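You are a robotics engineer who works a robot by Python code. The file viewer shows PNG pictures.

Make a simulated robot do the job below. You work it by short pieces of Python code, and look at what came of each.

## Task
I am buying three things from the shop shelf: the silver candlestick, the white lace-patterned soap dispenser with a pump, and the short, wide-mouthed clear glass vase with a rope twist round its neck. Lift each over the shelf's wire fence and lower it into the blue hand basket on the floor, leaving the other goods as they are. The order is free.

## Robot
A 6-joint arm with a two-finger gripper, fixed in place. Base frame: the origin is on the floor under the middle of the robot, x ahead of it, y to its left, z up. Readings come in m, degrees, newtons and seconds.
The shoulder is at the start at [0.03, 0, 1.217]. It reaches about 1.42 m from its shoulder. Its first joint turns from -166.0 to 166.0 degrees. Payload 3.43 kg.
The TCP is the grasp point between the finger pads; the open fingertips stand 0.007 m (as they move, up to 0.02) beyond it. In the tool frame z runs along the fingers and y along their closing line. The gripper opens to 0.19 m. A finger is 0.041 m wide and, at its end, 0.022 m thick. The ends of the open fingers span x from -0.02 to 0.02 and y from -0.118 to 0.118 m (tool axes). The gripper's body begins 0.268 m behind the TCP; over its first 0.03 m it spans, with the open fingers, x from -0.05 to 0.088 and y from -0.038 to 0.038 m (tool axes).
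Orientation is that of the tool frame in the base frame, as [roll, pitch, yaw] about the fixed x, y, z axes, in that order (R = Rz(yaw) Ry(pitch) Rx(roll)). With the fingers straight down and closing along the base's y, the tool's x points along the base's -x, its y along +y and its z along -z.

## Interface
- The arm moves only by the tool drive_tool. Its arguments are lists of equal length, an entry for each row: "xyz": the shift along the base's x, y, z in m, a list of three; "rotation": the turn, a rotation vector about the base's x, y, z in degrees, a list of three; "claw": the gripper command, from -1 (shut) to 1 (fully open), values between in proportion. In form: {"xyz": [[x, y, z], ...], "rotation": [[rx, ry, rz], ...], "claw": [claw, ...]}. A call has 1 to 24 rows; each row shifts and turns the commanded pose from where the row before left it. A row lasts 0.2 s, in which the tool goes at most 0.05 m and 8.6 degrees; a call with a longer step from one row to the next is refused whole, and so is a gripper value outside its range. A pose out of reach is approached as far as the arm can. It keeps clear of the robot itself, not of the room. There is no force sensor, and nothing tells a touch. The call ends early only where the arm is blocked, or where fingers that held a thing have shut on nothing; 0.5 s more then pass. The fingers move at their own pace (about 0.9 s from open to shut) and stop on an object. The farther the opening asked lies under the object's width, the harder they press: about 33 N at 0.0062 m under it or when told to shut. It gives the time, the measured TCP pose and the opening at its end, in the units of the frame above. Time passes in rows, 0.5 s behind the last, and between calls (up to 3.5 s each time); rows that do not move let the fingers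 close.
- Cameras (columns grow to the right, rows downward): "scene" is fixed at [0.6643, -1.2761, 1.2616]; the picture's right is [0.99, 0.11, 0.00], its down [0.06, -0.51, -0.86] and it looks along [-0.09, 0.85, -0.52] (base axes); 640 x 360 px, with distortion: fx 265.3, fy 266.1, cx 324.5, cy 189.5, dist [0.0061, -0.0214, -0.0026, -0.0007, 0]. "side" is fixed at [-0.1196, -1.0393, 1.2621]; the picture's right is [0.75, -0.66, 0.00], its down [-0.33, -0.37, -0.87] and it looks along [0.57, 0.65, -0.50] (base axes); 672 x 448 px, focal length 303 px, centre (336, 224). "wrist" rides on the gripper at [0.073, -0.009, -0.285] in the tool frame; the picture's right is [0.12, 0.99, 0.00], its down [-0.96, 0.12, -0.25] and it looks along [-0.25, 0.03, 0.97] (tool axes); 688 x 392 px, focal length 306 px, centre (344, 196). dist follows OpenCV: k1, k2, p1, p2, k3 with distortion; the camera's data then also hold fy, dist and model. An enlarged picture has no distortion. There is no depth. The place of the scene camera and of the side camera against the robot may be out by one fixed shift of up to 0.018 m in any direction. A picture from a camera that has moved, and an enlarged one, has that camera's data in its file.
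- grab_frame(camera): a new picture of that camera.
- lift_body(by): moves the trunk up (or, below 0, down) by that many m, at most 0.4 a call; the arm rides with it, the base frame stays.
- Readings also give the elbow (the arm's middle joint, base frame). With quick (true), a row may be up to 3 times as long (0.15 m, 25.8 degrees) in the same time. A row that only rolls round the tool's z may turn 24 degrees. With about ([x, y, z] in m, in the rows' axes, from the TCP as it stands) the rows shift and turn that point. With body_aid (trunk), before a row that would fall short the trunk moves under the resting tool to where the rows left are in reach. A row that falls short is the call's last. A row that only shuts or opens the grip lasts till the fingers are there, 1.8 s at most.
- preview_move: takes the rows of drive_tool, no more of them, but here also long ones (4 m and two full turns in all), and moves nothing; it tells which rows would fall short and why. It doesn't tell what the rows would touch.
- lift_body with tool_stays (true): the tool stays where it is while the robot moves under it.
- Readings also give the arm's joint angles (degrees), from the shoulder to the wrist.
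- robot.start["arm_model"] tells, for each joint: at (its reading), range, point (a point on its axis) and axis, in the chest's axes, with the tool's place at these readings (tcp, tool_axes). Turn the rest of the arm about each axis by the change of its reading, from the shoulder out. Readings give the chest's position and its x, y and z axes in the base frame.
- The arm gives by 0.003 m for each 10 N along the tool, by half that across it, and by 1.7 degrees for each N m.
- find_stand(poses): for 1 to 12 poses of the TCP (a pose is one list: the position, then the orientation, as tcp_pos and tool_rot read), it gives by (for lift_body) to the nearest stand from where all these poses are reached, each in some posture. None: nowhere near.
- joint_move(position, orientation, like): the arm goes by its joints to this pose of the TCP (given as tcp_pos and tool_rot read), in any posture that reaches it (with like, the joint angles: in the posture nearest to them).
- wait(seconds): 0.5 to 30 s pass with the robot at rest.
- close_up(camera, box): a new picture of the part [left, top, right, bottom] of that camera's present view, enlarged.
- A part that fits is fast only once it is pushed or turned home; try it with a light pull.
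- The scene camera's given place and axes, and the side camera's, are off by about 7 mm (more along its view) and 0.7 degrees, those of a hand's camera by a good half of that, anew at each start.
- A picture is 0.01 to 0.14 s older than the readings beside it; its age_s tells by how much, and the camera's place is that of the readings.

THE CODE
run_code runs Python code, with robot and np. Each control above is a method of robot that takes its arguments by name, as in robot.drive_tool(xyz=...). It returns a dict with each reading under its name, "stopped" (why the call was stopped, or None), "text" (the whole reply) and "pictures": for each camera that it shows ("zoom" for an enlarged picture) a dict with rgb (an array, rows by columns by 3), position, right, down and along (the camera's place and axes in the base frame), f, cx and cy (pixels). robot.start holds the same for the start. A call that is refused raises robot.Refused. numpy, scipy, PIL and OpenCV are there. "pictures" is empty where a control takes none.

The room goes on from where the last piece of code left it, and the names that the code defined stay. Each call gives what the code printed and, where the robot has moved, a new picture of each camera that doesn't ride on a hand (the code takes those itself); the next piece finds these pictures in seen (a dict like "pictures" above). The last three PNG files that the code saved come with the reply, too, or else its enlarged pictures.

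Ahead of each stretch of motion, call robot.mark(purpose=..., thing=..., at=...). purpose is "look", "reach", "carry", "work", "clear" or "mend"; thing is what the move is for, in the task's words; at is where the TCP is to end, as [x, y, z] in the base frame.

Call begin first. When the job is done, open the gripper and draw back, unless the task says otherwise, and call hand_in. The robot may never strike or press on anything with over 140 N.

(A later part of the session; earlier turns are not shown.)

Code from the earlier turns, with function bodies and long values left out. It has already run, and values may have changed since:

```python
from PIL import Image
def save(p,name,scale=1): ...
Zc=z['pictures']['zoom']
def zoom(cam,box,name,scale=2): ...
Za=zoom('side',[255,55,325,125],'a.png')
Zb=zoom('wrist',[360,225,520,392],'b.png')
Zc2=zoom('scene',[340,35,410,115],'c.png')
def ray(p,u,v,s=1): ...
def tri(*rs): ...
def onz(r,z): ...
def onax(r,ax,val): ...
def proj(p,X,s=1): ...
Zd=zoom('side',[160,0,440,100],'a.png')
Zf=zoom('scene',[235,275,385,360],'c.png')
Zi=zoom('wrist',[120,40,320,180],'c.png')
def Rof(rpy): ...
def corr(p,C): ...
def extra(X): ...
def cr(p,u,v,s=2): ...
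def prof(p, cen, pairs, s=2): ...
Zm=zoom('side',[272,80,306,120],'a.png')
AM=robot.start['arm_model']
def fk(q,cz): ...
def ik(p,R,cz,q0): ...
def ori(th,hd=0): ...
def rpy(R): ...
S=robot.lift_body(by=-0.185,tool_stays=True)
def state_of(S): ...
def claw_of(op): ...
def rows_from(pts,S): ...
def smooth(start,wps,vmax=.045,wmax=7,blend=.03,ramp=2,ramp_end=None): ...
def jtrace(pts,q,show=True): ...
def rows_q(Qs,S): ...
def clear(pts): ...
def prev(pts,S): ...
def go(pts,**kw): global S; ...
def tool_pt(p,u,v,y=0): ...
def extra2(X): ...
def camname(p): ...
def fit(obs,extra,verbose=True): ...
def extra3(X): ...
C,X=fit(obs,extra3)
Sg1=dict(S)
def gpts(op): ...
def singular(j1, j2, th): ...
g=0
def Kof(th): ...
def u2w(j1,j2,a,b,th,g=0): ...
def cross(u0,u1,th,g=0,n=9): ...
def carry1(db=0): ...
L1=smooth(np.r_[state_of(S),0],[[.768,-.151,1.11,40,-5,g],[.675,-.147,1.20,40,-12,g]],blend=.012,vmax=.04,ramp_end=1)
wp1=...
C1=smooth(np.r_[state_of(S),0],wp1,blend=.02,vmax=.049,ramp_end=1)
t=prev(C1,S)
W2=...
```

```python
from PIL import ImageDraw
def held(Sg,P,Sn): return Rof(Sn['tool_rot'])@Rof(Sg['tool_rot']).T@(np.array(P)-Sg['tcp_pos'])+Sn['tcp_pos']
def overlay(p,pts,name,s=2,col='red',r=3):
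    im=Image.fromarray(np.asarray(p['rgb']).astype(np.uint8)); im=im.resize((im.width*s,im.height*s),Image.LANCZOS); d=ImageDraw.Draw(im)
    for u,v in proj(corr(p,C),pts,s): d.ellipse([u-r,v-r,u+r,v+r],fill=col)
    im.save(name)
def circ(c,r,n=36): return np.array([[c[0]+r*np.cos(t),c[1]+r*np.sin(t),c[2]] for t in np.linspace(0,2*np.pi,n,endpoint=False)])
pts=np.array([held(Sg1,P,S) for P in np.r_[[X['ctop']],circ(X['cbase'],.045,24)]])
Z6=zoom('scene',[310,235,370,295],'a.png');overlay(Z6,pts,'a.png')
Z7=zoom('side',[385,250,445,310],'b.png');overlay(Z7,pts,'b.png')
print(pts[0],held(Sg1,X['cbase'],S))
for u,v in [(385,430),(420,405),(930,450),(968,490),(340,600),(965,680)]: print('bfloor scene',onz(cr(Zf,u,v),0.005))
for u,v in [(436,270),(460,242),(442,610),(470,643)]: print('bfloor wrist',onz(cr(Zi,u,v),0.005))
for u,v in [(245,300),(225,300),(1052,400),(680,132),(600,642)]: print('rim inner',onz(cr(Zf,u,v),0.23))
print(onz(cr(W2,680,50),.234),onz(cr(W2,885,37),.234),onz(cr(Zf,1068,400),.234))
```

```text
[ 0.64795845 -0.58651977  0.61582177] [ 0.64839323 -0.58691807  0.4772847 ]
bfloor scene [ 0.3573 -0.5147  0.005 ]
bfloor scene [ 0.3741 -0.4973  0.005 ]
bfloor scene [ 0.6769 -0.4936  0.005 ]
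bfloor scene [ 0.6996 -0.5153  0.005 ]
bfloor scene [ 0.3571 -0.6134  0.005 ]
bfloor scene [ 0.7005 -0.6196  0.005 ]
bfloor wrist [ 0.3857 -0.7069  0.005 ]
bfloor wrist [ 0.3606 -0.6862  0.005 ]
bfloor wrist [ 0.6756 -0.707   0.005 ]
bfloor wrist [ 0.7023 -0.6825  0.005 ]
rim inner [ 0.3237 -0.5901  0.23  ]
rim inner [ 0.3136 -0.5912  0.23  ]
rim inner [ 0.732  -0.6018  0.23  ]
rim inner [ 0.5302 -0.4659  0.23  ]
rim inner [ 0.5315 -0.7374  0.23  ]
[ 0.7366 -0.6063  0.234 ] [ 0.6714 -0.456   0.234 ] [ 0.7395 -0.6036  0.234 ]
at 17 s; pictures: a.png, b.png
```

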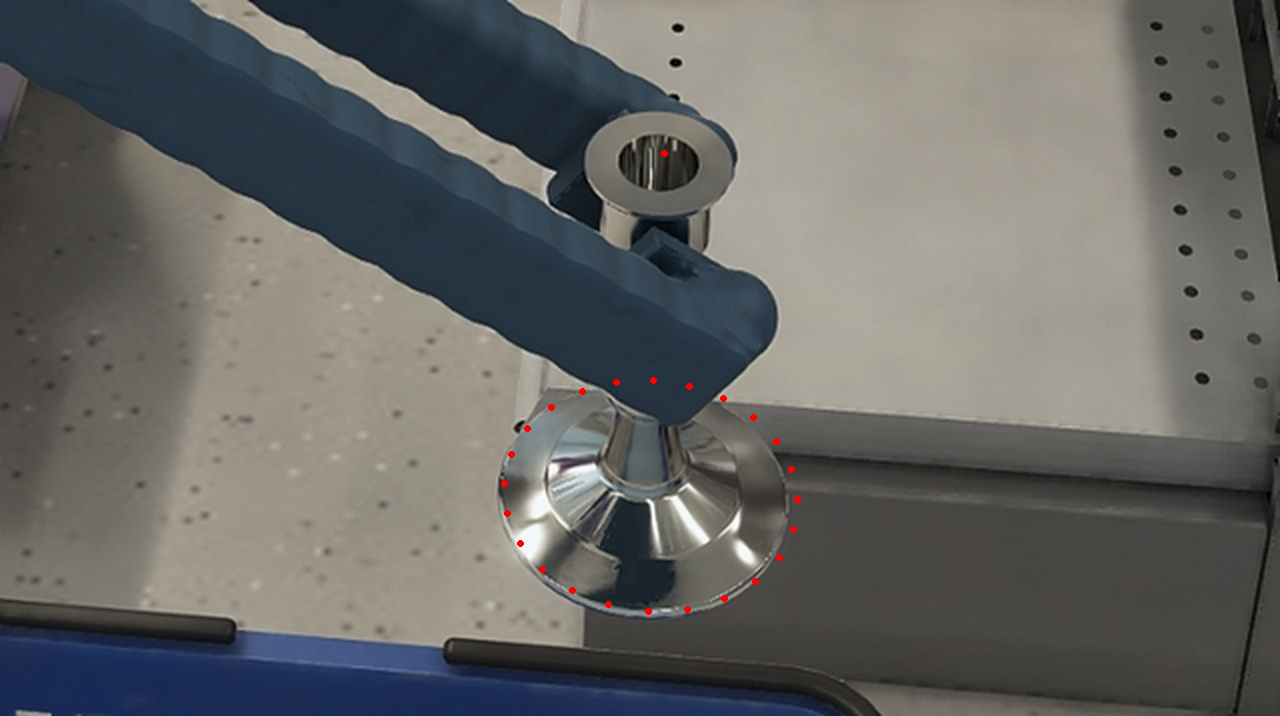

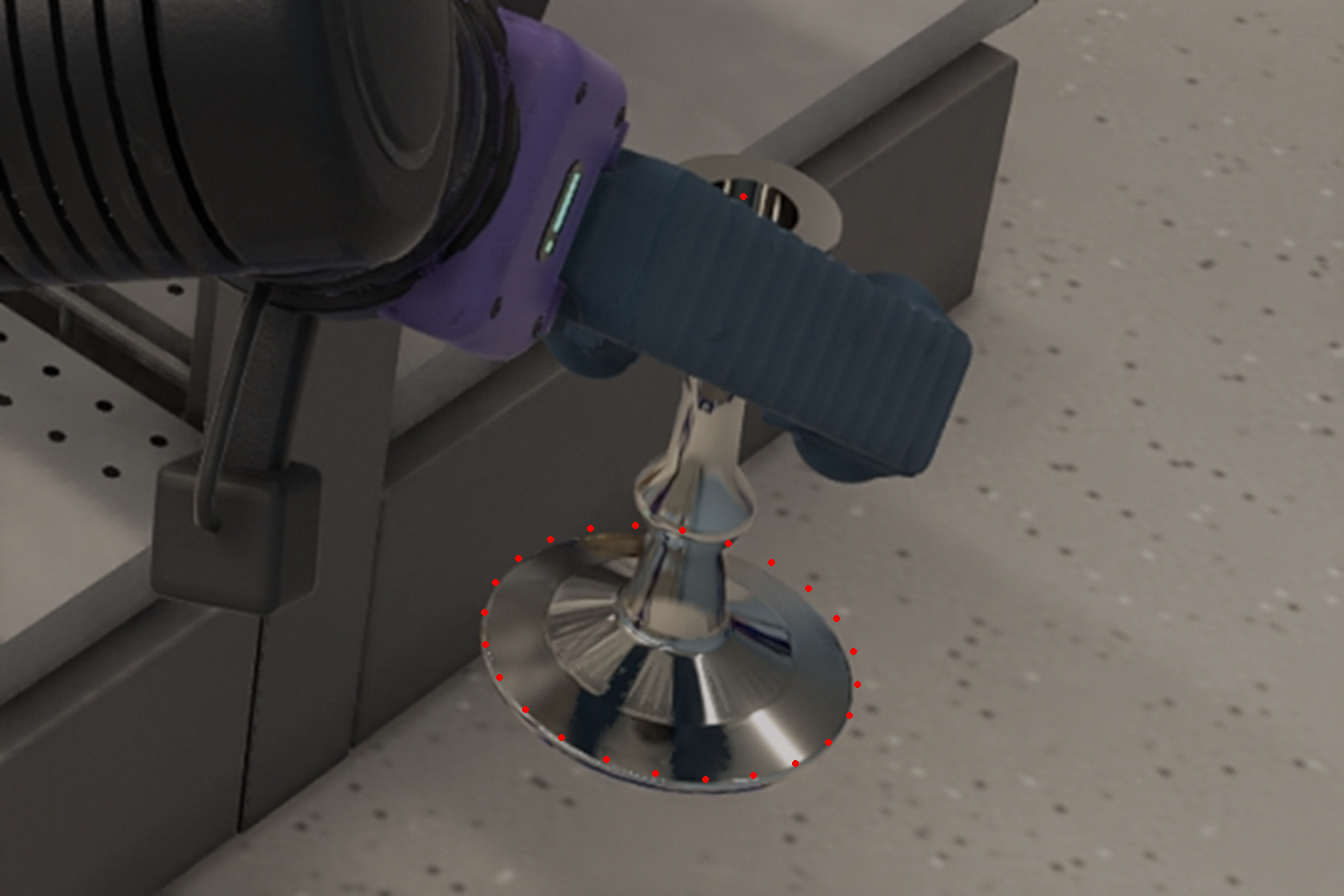

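```python
P1=[.645,-.553,.113,40,9,0]
D1=smooth(np.r_[state_of(S),0],[[.645,-.56,.33,40,12,g],P1],vmax=.048,ramp_end=4)
t=prev(D1,S);print(len(D1),t,clear(D1))
if t.startswith('every'):
    robot.mark(purpose='carry',thing='silver candlestick',at=P1[:3])
    go(D1)
    W3=robot.grab_frame(camera='wrist')['pictures']['wrist']; S3=dict(S)
    Z3=zoom('wrist',[260,60,440,240],'a.png')
    pts=np.array([held(Sg1,P,S) for P in np.r_[[X['ctop']],circ(X['cbase'],.045,24)]])
    Z6=zoom('scene',[235,275,385,360],'b.png');overlay(Z6,pts,'b.png',r=2)
    Z7=zoom('side',[350,305,450,385],'c.png');overlay(Z7,pts,'c.png',r=2)
```

```text
13 every row is in reach {'rimF': (0.058, 8), 'rimL': (0.059, 10), 'rimN': (0.023, 12), 'rimR': (0.115, 12)}
time: 20.2
tcp_pos: [0.6427, -0.552, 0.1117]
tool_rot: [179.9, 50.2, -170.6]
opening: 0.0384
joint angles: [63.8, 111.9, 0.0, 52.1, 92.8, 47.5, -159.0]
elbow: [0.2543, -0.4613, 0.7793]
joints allow a turn about the tool's z of: [330.0, -10.0]
trunk travel left (down, up): [-0.009, 0.431]
chest position: [0.0013, -0.0004, 1.0338]
chest axes: [[1.0, 0.0001, -0.0008], [-0.0001, 1.0, 0.0003], [0.0008, -0.0003, 1.0]]
err [-0.0023  0.001  -0.0013 -0.2001  0.4768]
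at 20 s; pictures: scene, side, a.png, b.png, c.png
```

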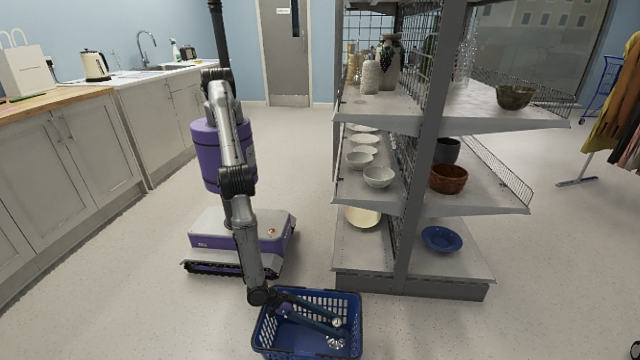

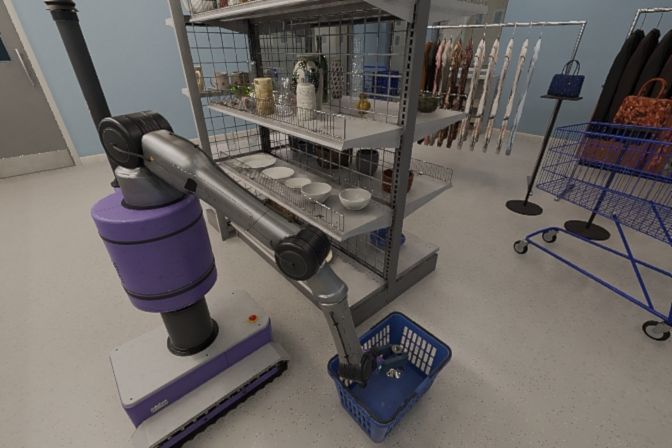

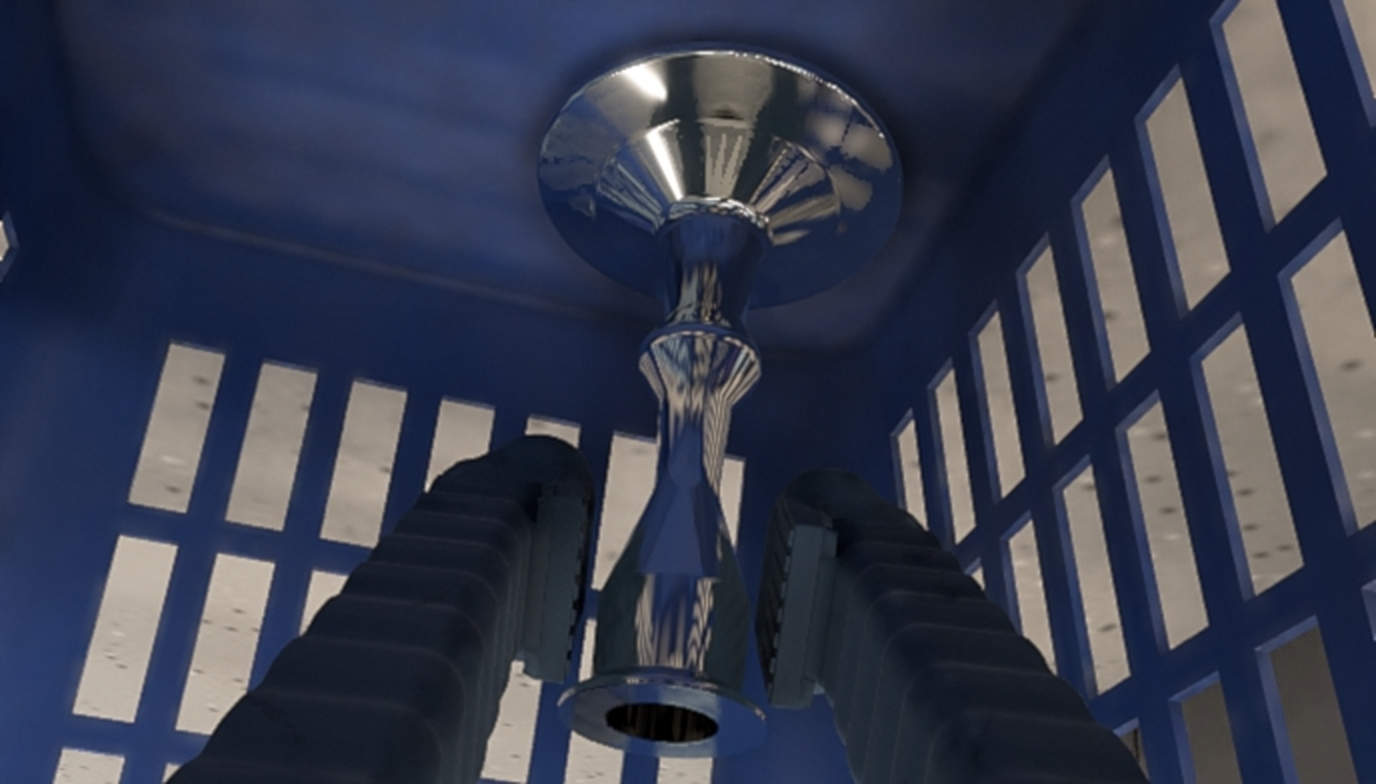

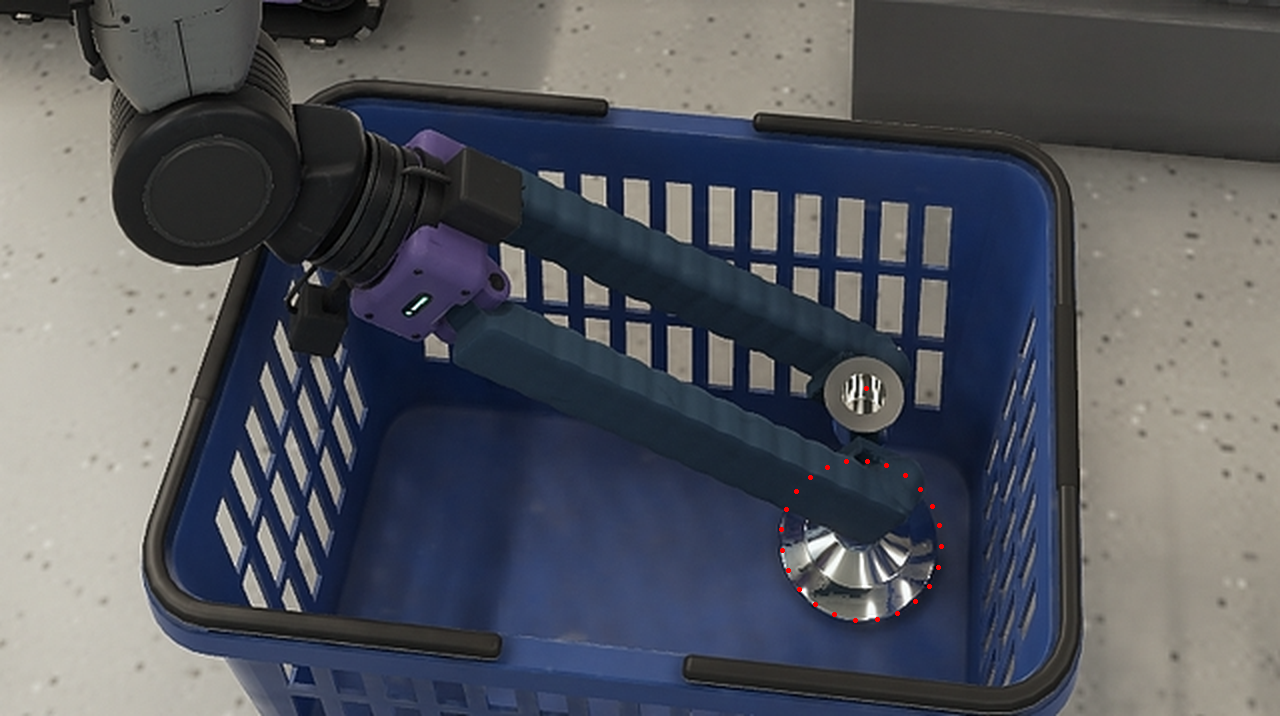

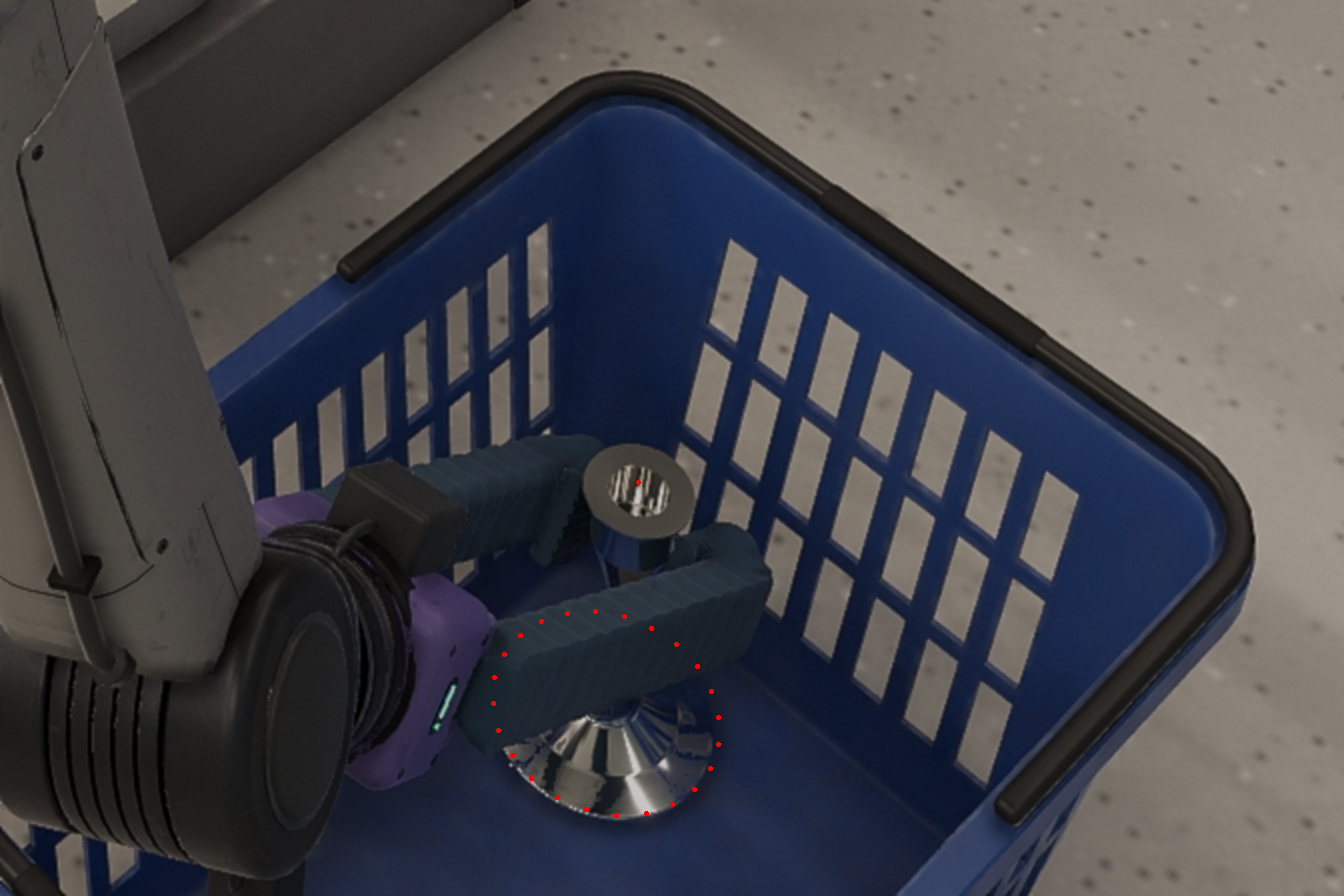

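```python
Y1=zoom('scene',[345,28,405,98],'a.png')
Y2=zoom('side',[275,48,335,118],'b.png')
gc=tri(cr(Zd,708,264),cr(Zc,349,68,1))[0];print('grape',gc)
print(prof(Zc2,gc[:2],[(908,200),(893,325),(862,340),(835,470),(640,170)]))
print(prof(Za,gc[:2],[(697,330),(1124,350),(752,520),(1086,520),(1070,720)]))
print('vase rim',tri(cr(Za,567,287),cr(Zb,675,432)),'bulb',tri(cr(Za,603,690),cr(Zb,580,210)))
print('mug top',tri(cr(Za,324,305),cr(Zc2,466,174)))
```

```text
grape [0.8238 0.2495 1.2361]
[(np.float64(1.1369), 0.08), (np.float64(1.0735), 0.0812), (np.float64(1.0651), 0.0654), (np.float64(0.9948), 0.0598), (np.float64(1.1497), -0.0675)]
[(np.float64(1.1305), -0.0783), (np.float64(1.1225), 0.0792), (np.float64(1.0652), -0.0625), (np.float64(1.0638), 0.0637), (np.float64(0.9917), 0.0557)]
vase rim (array([0.6999, 0.2821, 1.1488]), [0.0021, 0.0021]) bulb (array([0.6967, 0.2809, 1.0125]), [0.0013, 0.0013])
mug top (array([0.6597, 0.3895, 1.1383]), [0.0002, 0.0002])
at 20 s; pictures: a.png, b.png
```

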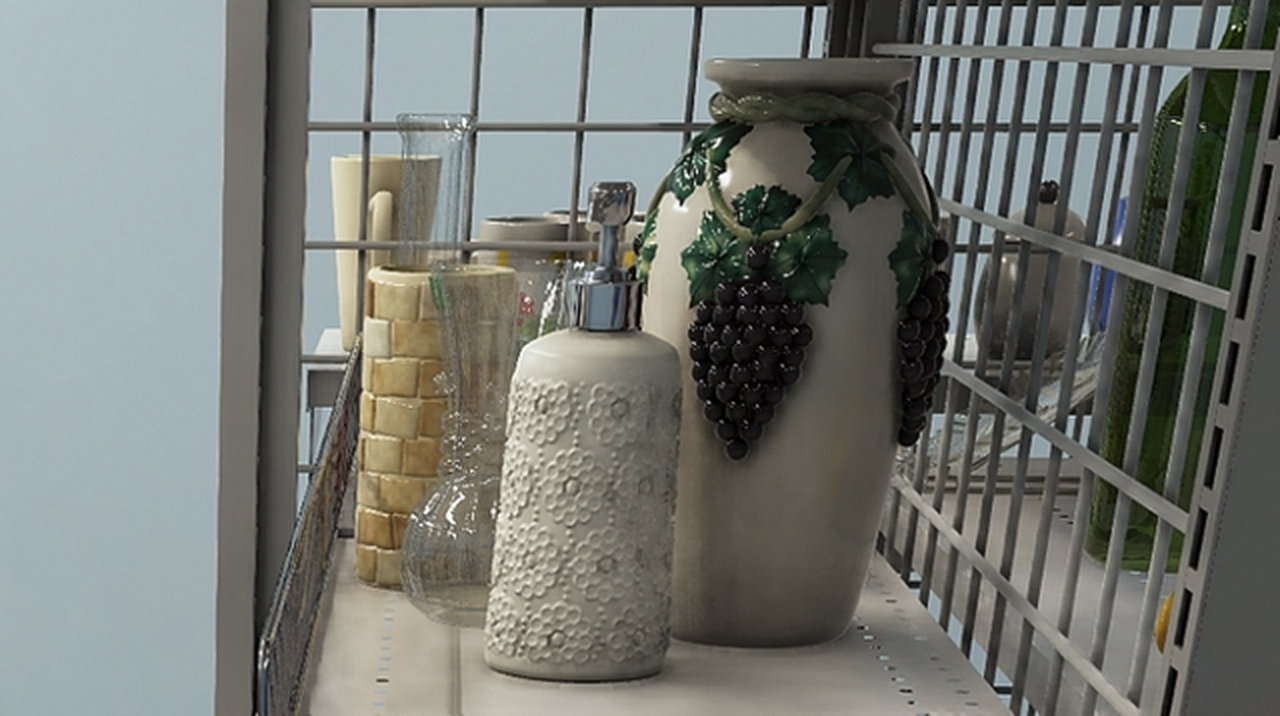

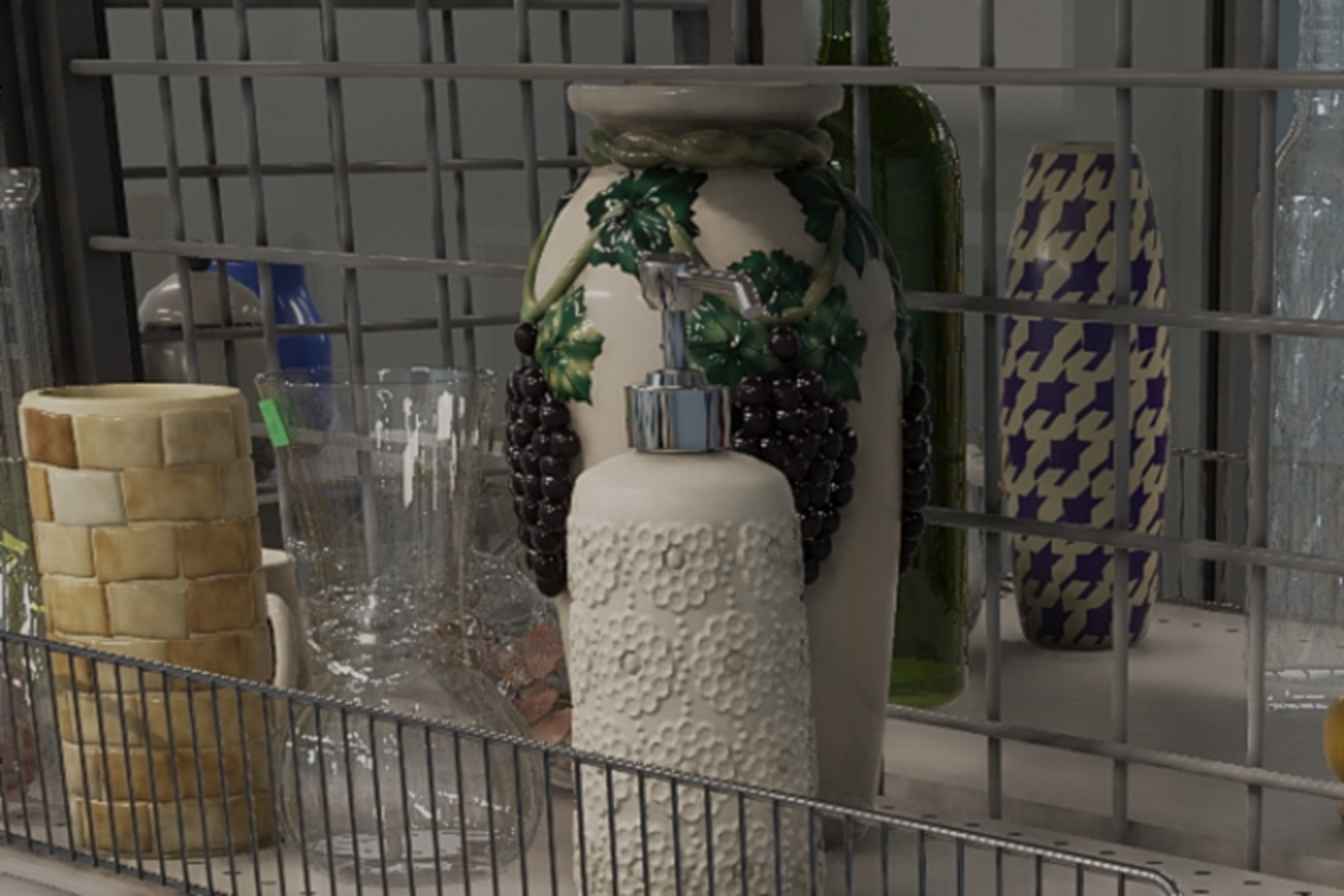

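```python
vc=np.array([.697,.2805]); dc=np.array([.7345,.1523])
print('vase side',prof(Y2,vc,[(256,376),(494,375),(276,447),(479,450),(291,510),(469,520),(280,770),(543,770)]))
print('vase Zm',prof(Zm,vc,[(333,62),(697,100),(360,220),(672,210),(665,300),(390,340),(390,400),(345,640),(805,650)]))
print('vase scene',prof(Y1,vc,[(428,264),(434,308),(443,350),(447,400),(440,425),(439,445),(441,470),(402,550)]))
goods={'vase':(vc,[.98,1.012,1.035,1.055,1.075,1.09,1.12,1.149],[.035,.05,.044,.031,.031,.030,.036,.044]),
'grape':(gc[:2],[.98,1.065,1.1,1.15,1.2,1.237],[.056,.07,.075,.075,.055,.05]),
'mug':(np.array([.660,.3895]),[.98,1.139],[.041,.042]),
'disp':(dc,[.98,1.105,1.12,1.13,1.189],[.045,.040,.036,.017,.012])}
def fpts(op):
    P=[]
    for a in np.linspace(-.018,.25,68):
        yo=np.interp(a,[0,.25],[op/2+.023,.044]); yi=op/2 if a<.026 else np.interp(a,[0,.25],[op/2+.006,.02])
        P+=[[x,sy*y,-a] for x in(-.02,-.01,0,.01,.02) for sy in(-1,1) for y in(yi,(yi+yo)/2,yo)]
    return np.array(P)
def gclear(pts,names=None):
    out={}
    for i,w in enumerate(pts):
        P=fpts(w[5])@ori(w[3],w[4]).T+np.array(w[:3])
        for k,(c,zs,rs) in goods.items():
            if names and k not in names: continue
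            dr=np.linalg.norm(P[:,:2]-c,axis=1)-np.interp(P[:,2],zs,rs); dz=P[:,2]-zs[-1]
            d=np.where(dz>0,np.hypot(np.maximum(dr,0),dz),dr).min()
            out[k]=min(out.get(k,9),round(float(d),4))
    return out
def appr(G,back=.14,n=15,th=None):
    a=ori(G[3] if th is None else th,G[4])[:,2]
    return [np.r_[np.array(G[:3])-a*s,G[3:]] for s in np.linspace(back,0,n)]
for hd in (0,10,20,30):
    h=np.array([np.cos(np.radians(hd)),np.sin(np.radians(hd))])
    G=np.r_[dc+.004*h,1.092,47,hd,.106]; print('disp',hd,gclear(appr(G)),clear(appr(G)),jtrace([G],AM['at'],False).round(0))
for hd in (10,20,25,30,40):
    h=np.array([np.cos(np.radians(hd)),np.sin(np.radians(hd))])
    G=np.r_[vc+.004*h,1.085,47,hd,.086]; print('vase',hd,gclear(appr(G,th=30,back=.09)),clear(appr(G,th=30,back=.09)),jtrace([G],AM['at'],False).round(0))
```

```text
vase side [(np.float64(1.1491), -0.0419), (np.float64(1.1484), 0.0415), (np.float64(1.1262), -0.0372), (np.float64(1.1241), 0.0344), (np.float64(1.1055), -0.034), (np.float64(1.1011), 0.029), (np.float64(1.0177), -0.0468), (np.float64(1.0152), 0.0498)]
vase Zm [(np.float64(1.1268), -0.038), (np.float64(1.1186), 0.0349), (np.float64(1.0972), -0.0356), (np.float64(1.0979), 0.0282), (np.float64(1.0808), 0.0254), (np.float64(1.0742), -0.0317), (np.float64(1.0627), -0.0329), (np.float64(1.0158), -0.0468), (np.float64(1.0113), 0.0496)]
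vase scene [(np.float64(1.1483), -0.0441), (np.float64(1.1285), -0.04), (np.float64(1.1092), -0.0343), (np.float64(1.086), -0.0309), (np.float64(1.0741), -0.0338), (np.float64(1.0646), -0.0337), (np.float64(1.0527), -0.032), (np.float64(1.0134), -0.0502)]
disp 0 {'vase': 0.0083, 'grape': -0.0118, 'mug': 0.1193, 'disp': 0.0114} {'upper': (0.03, 8), 'upfence': (0.067, 14), 'fence': (0.096, 14), 'shelf': (0.084, 14)} [[-20.   3.   0. 122. -44.  19.  57.]]
disp 10 {'vase': 0.0133, 'grape': 0.0001, 'mug': 0.1286, 'disp': 0.0114} {'upper': (0.026, 11), 'upfence': (0.065, 14), 'fence': (0.087, 9), 'shelf': (0.084, 14)} [[-14.   2.   0. 123. -11.  13.  14.]]
disp 20 {'vase': 0.0197, 'grape': 0.0124, 'mug': 0.1305, 'disp': 0.0114} {'upper': (0.017, 8), 'upfence': (0.053, 14), 'fence': (0.079, 10), 'shelf': (0.084, 14)} [[ -7.   2.   0. 122.  34.  16. -42.]]
disp 30 {'vase': 0.0222, 'grape': 0.0221, 'mug': 0.1266, 'disp': 0.0114} {'upper': (0.004, 7), 'upfence': (0.037, 14), 'fence': (0.072, 11), 'shelf': (0.084, 14)} [[ -2.   4.   0. 121.  51.  25. -70.]]
vase 10 {'vase': 0.0054, 'grape': 0.0157, 'mug': 0.0059, 'disp': 0.0254} {'upper': (0.059, 14), 'fence': (0.037, 3), 'shelf': (0.077, 14), 'upfence': (0.102, 14), 'lower': (0.117, 14)} [[-31.   4.   0. 122. -47.  19.  61.]]
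vase 20 {'vase': 0.0054, 'grape': 0.005, 'mug': 0.0073, 'disp': 0.0257} {'upper': (0.053, 13), 'fence': (0.033, 5), 'upfence': (0.09, 14), 'shelf': (0.077, 14), 'lower': (0.117, 14)} [[-25.   3.   0. 123. -15.  12.  18.]]
vase 25 {'vase': 0.0054, 'grape': -0.0003, 'mug': 0.0067, 'disp': 0.0247} {'upper': (0.049, 12), 'upfence': (0.082, 14), 'fence': (0.03, 5), 'shelf': (0.077, 14), 'lower': (0.117, 14)} [[-21.   3.   0. 123.  12.  12. -15.]]
vase 30 {'vase': 0.0054, 'grape': -0.005, 'mug': 0.0052, 'disp': 0.0227} {'upper': (0.042, 14), 'upfence': (0.072, 14), 'fence': (0.029, 6), 'shelf': (0.077, 14), 'lower': (0.117, 14)} [[-18.   3.   0. 123.  34.  14. -42.]]
vase 40 {'vase': 0.0054, 'grape': -0.0122, 'mug': 0.001, 'disp': 0.0157} {'upper': (0.013, 14), 'upfence': (0.052, 14), 'fence': (0.026, 7), 'shelf': (0.077, 14), 'lower': (0.117, 14)} [[-13.   4.   0. 121.  52.  24. -70.]]
at 20 s; pictures: none, as the robot has not moved
```

```python
h=np.array([np.cos(np.radians(20)),np.sin(np.radians(20))])
G2=np.r_[dc+.004*h,1.093,45,20,.106]
PG2=np.r_[G2[:2]-.095*h,1.16,45,20,.106]
s0=np.r_[state_of(S),0]; s1=s0.copy(); s1[2]-=.003; s2=s1.copy(); s2[5]=.075
U1=smooth(s2,[[.643,-.552,.21,40,10,.075],[.625,-.545,.33,44,11,.085],[.575,-.515,.58,52,12,.106]],vmax=.049,blend=.02,ramp_end=1)
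U2=smooth(U1[-1],[[.52,-.42,.88,62,10,.106],[.51,-.26,1.07,68,8,.106],[.52,-.08,1.15,63,12,.106],[.565,.06,1.18,50,19,.106],PG2],vmax=.049,blend=.025,ramp=1)
Q=jtrace(np.r_[U1,U2],S['joint angles'])
allp=np.r_[U1,U2,smooth(PG2,[G2])]
print(len(U1),len(U2),clear(allp),gclear(allp));print(prev(allp,S))
```

```text
[0.643, -0.552, 0.124, 39.83, 9.555, 0.075] [  64.  111.   54.   93.   47. -160.] 
[0.643, -0.552, 0.154, 39.891, 9.713, 0.075] [  64.  107.   60.   95.   48. -163.] 
[0.642, -0.552, 0.2, 40.104, 9.961, 0.075] [  64.  101.   68.   97.   48. -166.] 
[0.638, -0.55, 0.245, 41.188, 10.296, 0.078] [  64.   96.   75.   98.   47. -168.] 
[0.631, -0.547, 0.29, 42.681, 10.67, 0.082] [  63.   90.   82.   98.   46. -169.] 
[0.624, -0.544, 0.335, 44.165, 10.998, 0.085] [  63.   85.   88.   98.   44. -170.] 
[0.615, -0.539, 0.38, 45.598, 11.2, 0.089] [  63.   79.   94.   98.   43. -170.] 
[0.606, -0.534, 0.424, 47.02, 11.378, 0.093] [  63.   74.   98.   97.   41. -169.] 
[0.597, -0.528, 0.469, 48.443, 11.555, 0.097] [  63.   69.  103.   96.   40. -167.] 
[0.588, -0.523, 0.513, 49.866, 11.733, 0.1] [  63.   64.  106.   94.   38. -165.] 
[0.579, -0.518, 0.558, 51.289, 11.911, 0.104] [  63.   59.  109.   90.   37. -161.] 
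[0.575, -0.515, 0.58, 52.0, 12.0, 0.106] [  63.   56.  111.   88.   36. -158.] 
[0.571, -0.508, 0.603, 52.756, 11.849, 0.106] [  62.   53.  113.   87.   36. -156.] 
[0.563, -0.493, 0.648, 54.267, 11.547, 0.106] [  61.   48.  116.   83.   34. -151.] 
[0.554, -0.479, 0.693, 55.779, 11.244, 0.106] [  61.   42.  118.   78.   33. -145.] 
[0.546, -0.465, 0.739, 57.29, 10.942, 0.106] [  60.   37.  120.   72.   32. -136.] 
[0.538, -0.45, 0.784, 58.802, 10.64, 0.106] [  59.   31.  121.   64.   33. -126.] 
[0.529, -0.436, 0.829, 60.313, 10.337, 0.106] [  58.   26.  122.   56.   34. -116.] 
[0.522, -0.419, 0.874, 61.785, 10.018, 0.106] [  57.   21.  122.   48.   36. -106.] 
[0.518, -0.392, 0.913, 63.055, 9.647, 0.106] [ 54.  16. 122.  42.  37. -97.] 
[0.516, -0.361, 0.95, 64.224, 9.259, 0.106] [ 52.  11. 122.  37.  39. -88.] 
[0.514, -0.33, 0.987, 65.39, 8.87, 0.106] [ 49.   7. 122.  31.  42. -79.] 
[0.512, -0.299, 1.024, 66.552, 8.484, 0.106] [ 45.   3. 121.  27.  46. -71.] 
[0.511, -0.266, 1.06, 67.465, 8.242, 0.106] [ 42.  -1. 119.  23.  49. -63.] 
[0.512, -0.225, 1.085, 66.999, 8.793, 0.106] [ 38.  -5. 120.  21.  51. -58.] 
[0.514, -0.181, 1.105, 65.808, 9.754, 0.106] [ 33.  -8. 120.  21.  51. -54.] 
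[0.517, -0.137, 1.125, 64.58, 10.735, 0.106] [ 29. -11. 121.  20.  52. -49.] 
[0.52, -0.093, 1.143, 63.078, 11.835, 0.106] [ 23. -14. 121.  19.  51. -44.] 
[0.531, -0.048, 1.157, 59.928, 13.648, 0.106] [ 18. -16. 122.  20.  49. -42.] 
[0.545, -0.002, 1.167, 55.799, 15.877, 0.106] [ 13. -17. 124.  23.  44. -41.] 
[0.561, 0.042, 1.175, 51.685, 18.037, 0.106] [  7. -18. 126.  25.  39. -40.] 
[0.592, 0.079, 1.173, 48.478, 19.273, 0.106] [  2. -16. 127.  27.  33. -40.] 
[0.63, 0.107, 1.165, 46.141, 19.772, 0.106] [ -2. -13. 127.  29.  26. -40.] 
[0.649, 0.121, 1.16, 45.0, 20.0, 0.106] [ -3. -11. 127.  31.  23. -41.] 
12 22 {'rimN': (0.027, 0), 'rimF': (0.054, 1), 'rimL': (0.019, 3), 'rimR': (0.114, 0), 'lower': (0.05, 20), 'shelf': (0.051, 20), 'fence': (0.06, 25), 'upper': (0.034, 36), 'upfence': (0.065, 38)} {'vase': 0.0224, 'grape': 0.0122, 'mug': 0.1306, 'disp': 0.0115}
would fall short: row 16, 17, 18, 19, 20, 21, 22, 23 (row 16: the arm would meet the robot's body; short by 0.009 m and 0.0 degrees; another posture of the arm reaches the last pose; with body_aid the robot looks for a place from which the rows are in reach)
at 20 s; pictures: scene, side
```

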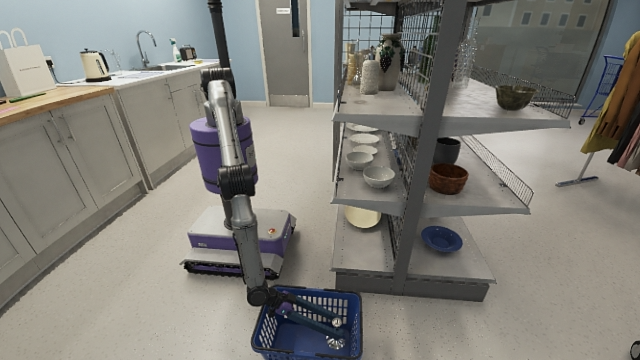

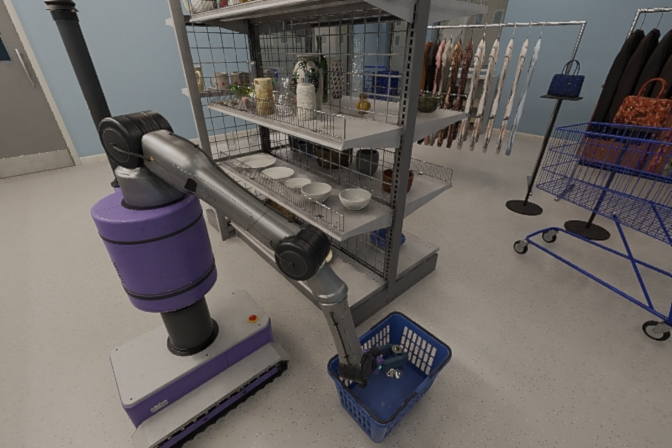

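```python
U1=smooth(s2,[[.643,-.552,.20,40,11,.075],[.635,-.555,.33,44,13,.085],[.595,-.53,.58,53,12,.106]],vmax=.049,blend=.02,ramp_end=1)
def U2f(s): return smooth(s,[[.545,-.43,.88,63,8,.106],[.525,-.27,1.08,71,5,.106],[.54,-.09,1.15,66,8,.106],[.575,.06,1.18,50,18,.106],PG2],vmax=.049,blend=.025,ramp=1)
U2=U2f(U1[-1])
Q=jtrace(np.r_[U1,U2],S['joint angles'],False); print(Q[:,[0,1,6]].round(0).tolist())
allp=np.r_[U1,U2,smooth(PG2,[G2])]
t=prev(allp,S);print(len(U1),len(U2),clear(allp),gclear(allp),t)
if t.startswith('every'):
    robot.mark(purpose='clear',thing='silver candlestick',at=U1[-1][:3].tolist())
    go(np.r_[[s1,s2],U1])
    Z6=zoom('scene',[235,275,385,360],'b.png')
    Z7=zoom('side',[310,295,470,448],'c.png')
```

```text
[[64.0, 111.0, -160.0], [64.0, 107.0, -162.0], [64.0, 101.0, -164.0], [64.0, 96.0, -165.0], [63.0, 90.0, -166.0], [63.0, 85.0, -165.0], [63.0, 80.0, -165.0], [62.0, 75.0, -164.0], [62.0, 69.0, -162.0], [62.0, 64.0, -159.0], [61.0, 59.0, -155.0], [61.0, 57.0, -152.0], [61.0, 54.0, -150.0], [60.0, 48.0, -145.0], [59.0, 43.0, -139.0], [58.0, 37.0, -130.0], [57.0, 32.0, -120.0], [56.0, 27.0, -109.0], [54.0, 22.0, -99.0], [52.0, 17.0, -89.0], [49.0, 13.0, -80.0], [46.0, 8.0, -71.0], [43.0, 5.0, -62.0], [39.0, 1.0, -54.0], [35.0, -2.0, -49.0], [31.0, -5.0, -45.0], [26.0, -8.0, -40.0], [20.0, -10.0, -35.0], [16.0, -13.0, -33.0], [11.0, -15.0, -34.0], [7.0, -17.0, -36.0], [2.0, -16.0, -38.0], [-2.0, -12.0, -39.0], [-3.0, -11.0, -41.0]]
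12 22 {'rimN': (0.027, 0), 'rimF': (0.053, 2), 'rimL': (0.019, 1), 'rimR': (0.113, 0), 'lower': (0.025, 20), 'shelf': (0.028, 21), 'fence': (0.052, 21), 'upper': (0.034, 36), 'upfence': (0.065, 38)} {'vase': 0.0224, 'grape': 0.0122, 'mug': 0.1306, 'disp': 0.0115} every row is in reach
time: 23.8
tcp_pos: [0.5916, -0.5291, 0.5818]
tool_rot: [-179.9, 37.2, -168.4]
opening: 0.1069
joint angles: [61.3, 56.1, 0.0, 107.9, 85.3, 35.3, -153.2]
elbow: [0.2707, -0.4375, 1.3138]
joints allow a turn about the tool's z of: [320.0, -20.0]
trunk travel left (down, up): [-0.009, 0.431]
chest position: [0.0011, -0.0002, 1.0338]
chest axes: [[1.0, 0.0, -0.0006], [0.0, 1.0, 0.0001], [0.0006, -0.0001, 1.0]]
err [-0.0034  0.0009  0.0018 -0.2001 -0.4605]
at 24 s; pictures: scene, side, b.png, c.png
```

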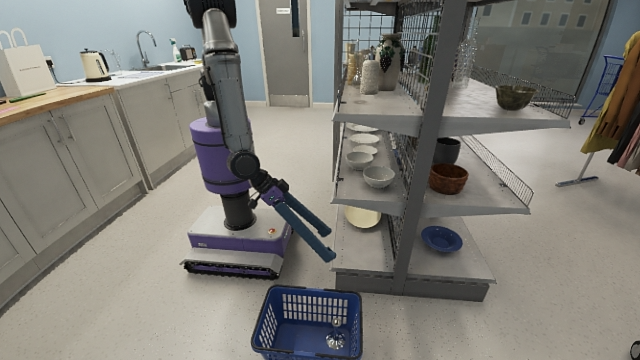

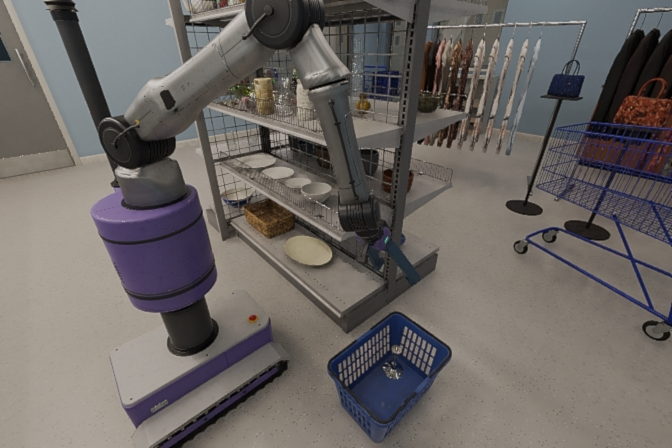

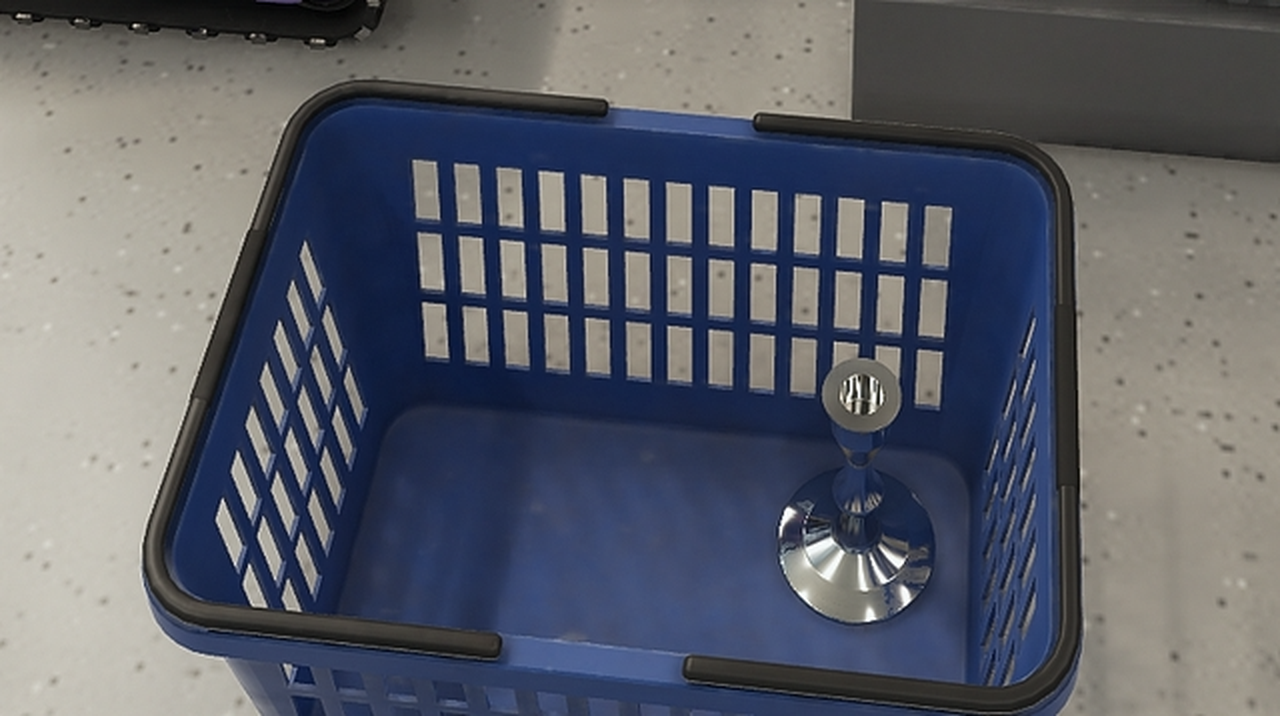

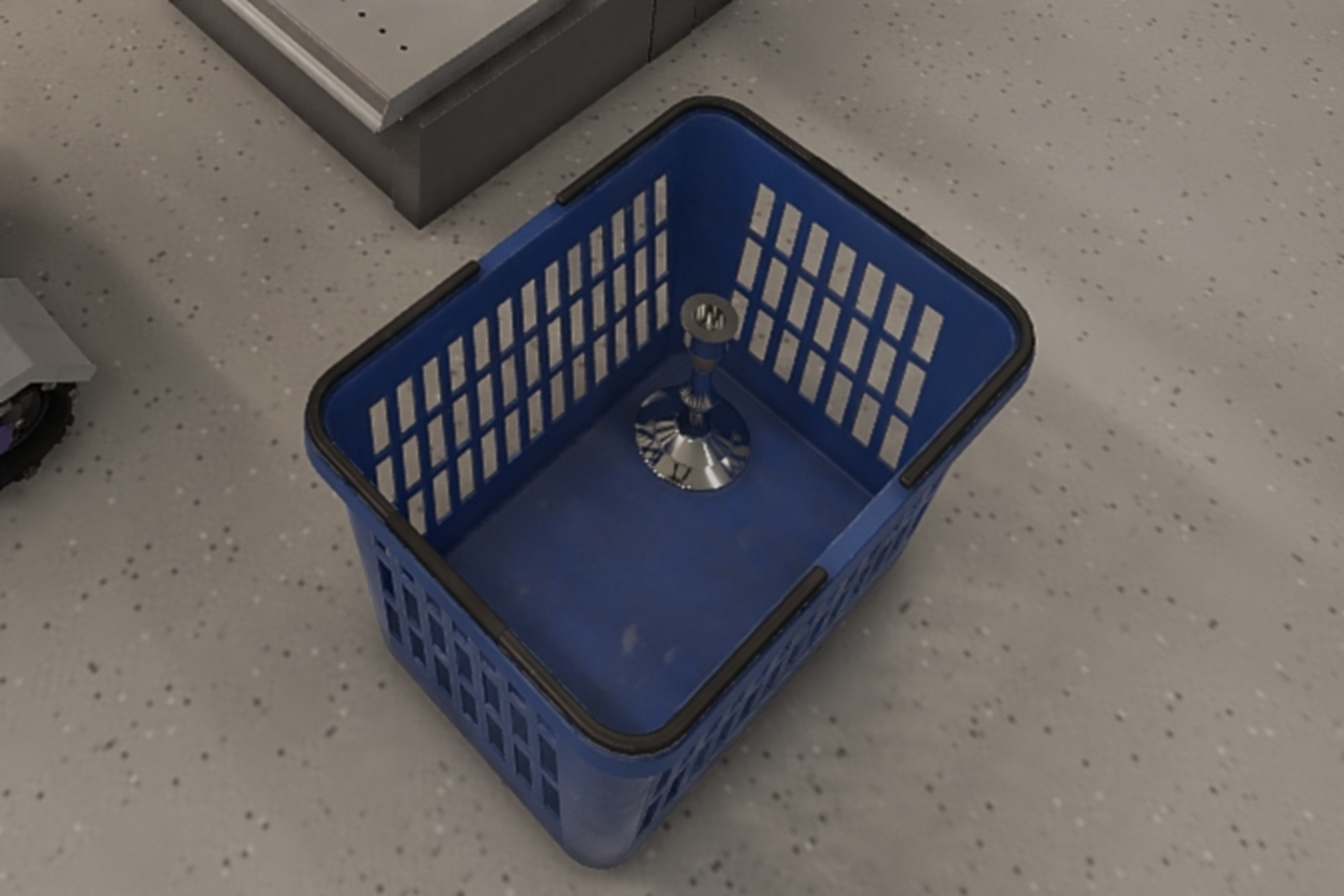

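```python
print('cand top',tri(cr(Z6,861,395),cr(Z7,710,317)),'base',tri(cr(Z6,856,545),cr(Z7,692,438)))
U2=smooth(np.r_[state_of(S),.106],[[.535,-.44,.89,63,8,.106],[.522,-.28,1.09,71,5,.106],[.54,-.09,1.155,66,8,.106],[.575,.06,1.18,50,18,.106],PG2],vmax=.049,blend=.025,ramp=1)
t=prev(U2,S);print(len(U2),clear(U2),gclear(U2),t)
if t.startswith('every'):
    robot.mark(purpose='reach',thing='white lace-patterned soap dispenser',at=G2[:3].tolist())
    go(U2)
    W4=robot.grab_frame(camera='wrist')['pictures']['wrist']; S4=dict(S)
    pts=np.r_[[X['pump'],X['collar'],X['spout'],X['tag']],circ([*dc,1.105],.04),circ([*dc,.982],.045),circ([*vc,1.149],.043),circ([*vc,1.013],.049),circ([.66,.3895,1.138],.042)]
    overlay(W4,pts,'a.png',r=2)
    Y3=zoom('scene',[310,10,420,100],'b.png')
    Y4=zoom('side',[240,30,340,120],'c.png')
```

```text
cand top (array([ 0.6375, -0.5519,  0.1425]), [0.0005, 0.0005]) base (array([ 0.6377, -0.5514,  0.0015]), [0.0002, 0.0002])
23 {'lower': (0.041, 8), 'shelf': (0.038, 9), 'fence': (0.058, 10), 'upper': (0.062, 22), 'upfence': (0.097, 22)} {'vase': 0.0502, 'grape': 0.1109, 'mug': 0.1478, 'disp': 0.0689} every row is in reach
time: 28.9
tcp_pos: [0.6541, 0.122, 1.1584]
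tool_rot: [-179.9, 44.5, -159.6]
opening: 0.1069
joint angles: [-3.4, -10.1, 0.0, 126.0, 30.4, 23.7, -40.5]
elbow: [-0.0241, -0.0043, 1.6029]
joints allow a turn about the tool's z of: [210.0, -130.0]
trunk travel left (down, up): [-0.009, 0.431]
chest position: [0.0007, -0.0001, 1.0338]
chest axes: [[1.0, 0.0, -0.0003], [0.0, 1.0, 0.0], [0.0003, 0.0, 1.0]]
err [ 0.0051  0.0008 -0.0016  0.4999  0.3299]
at 29 s; pictures: scene, side, a.png, b.png, c.png
```

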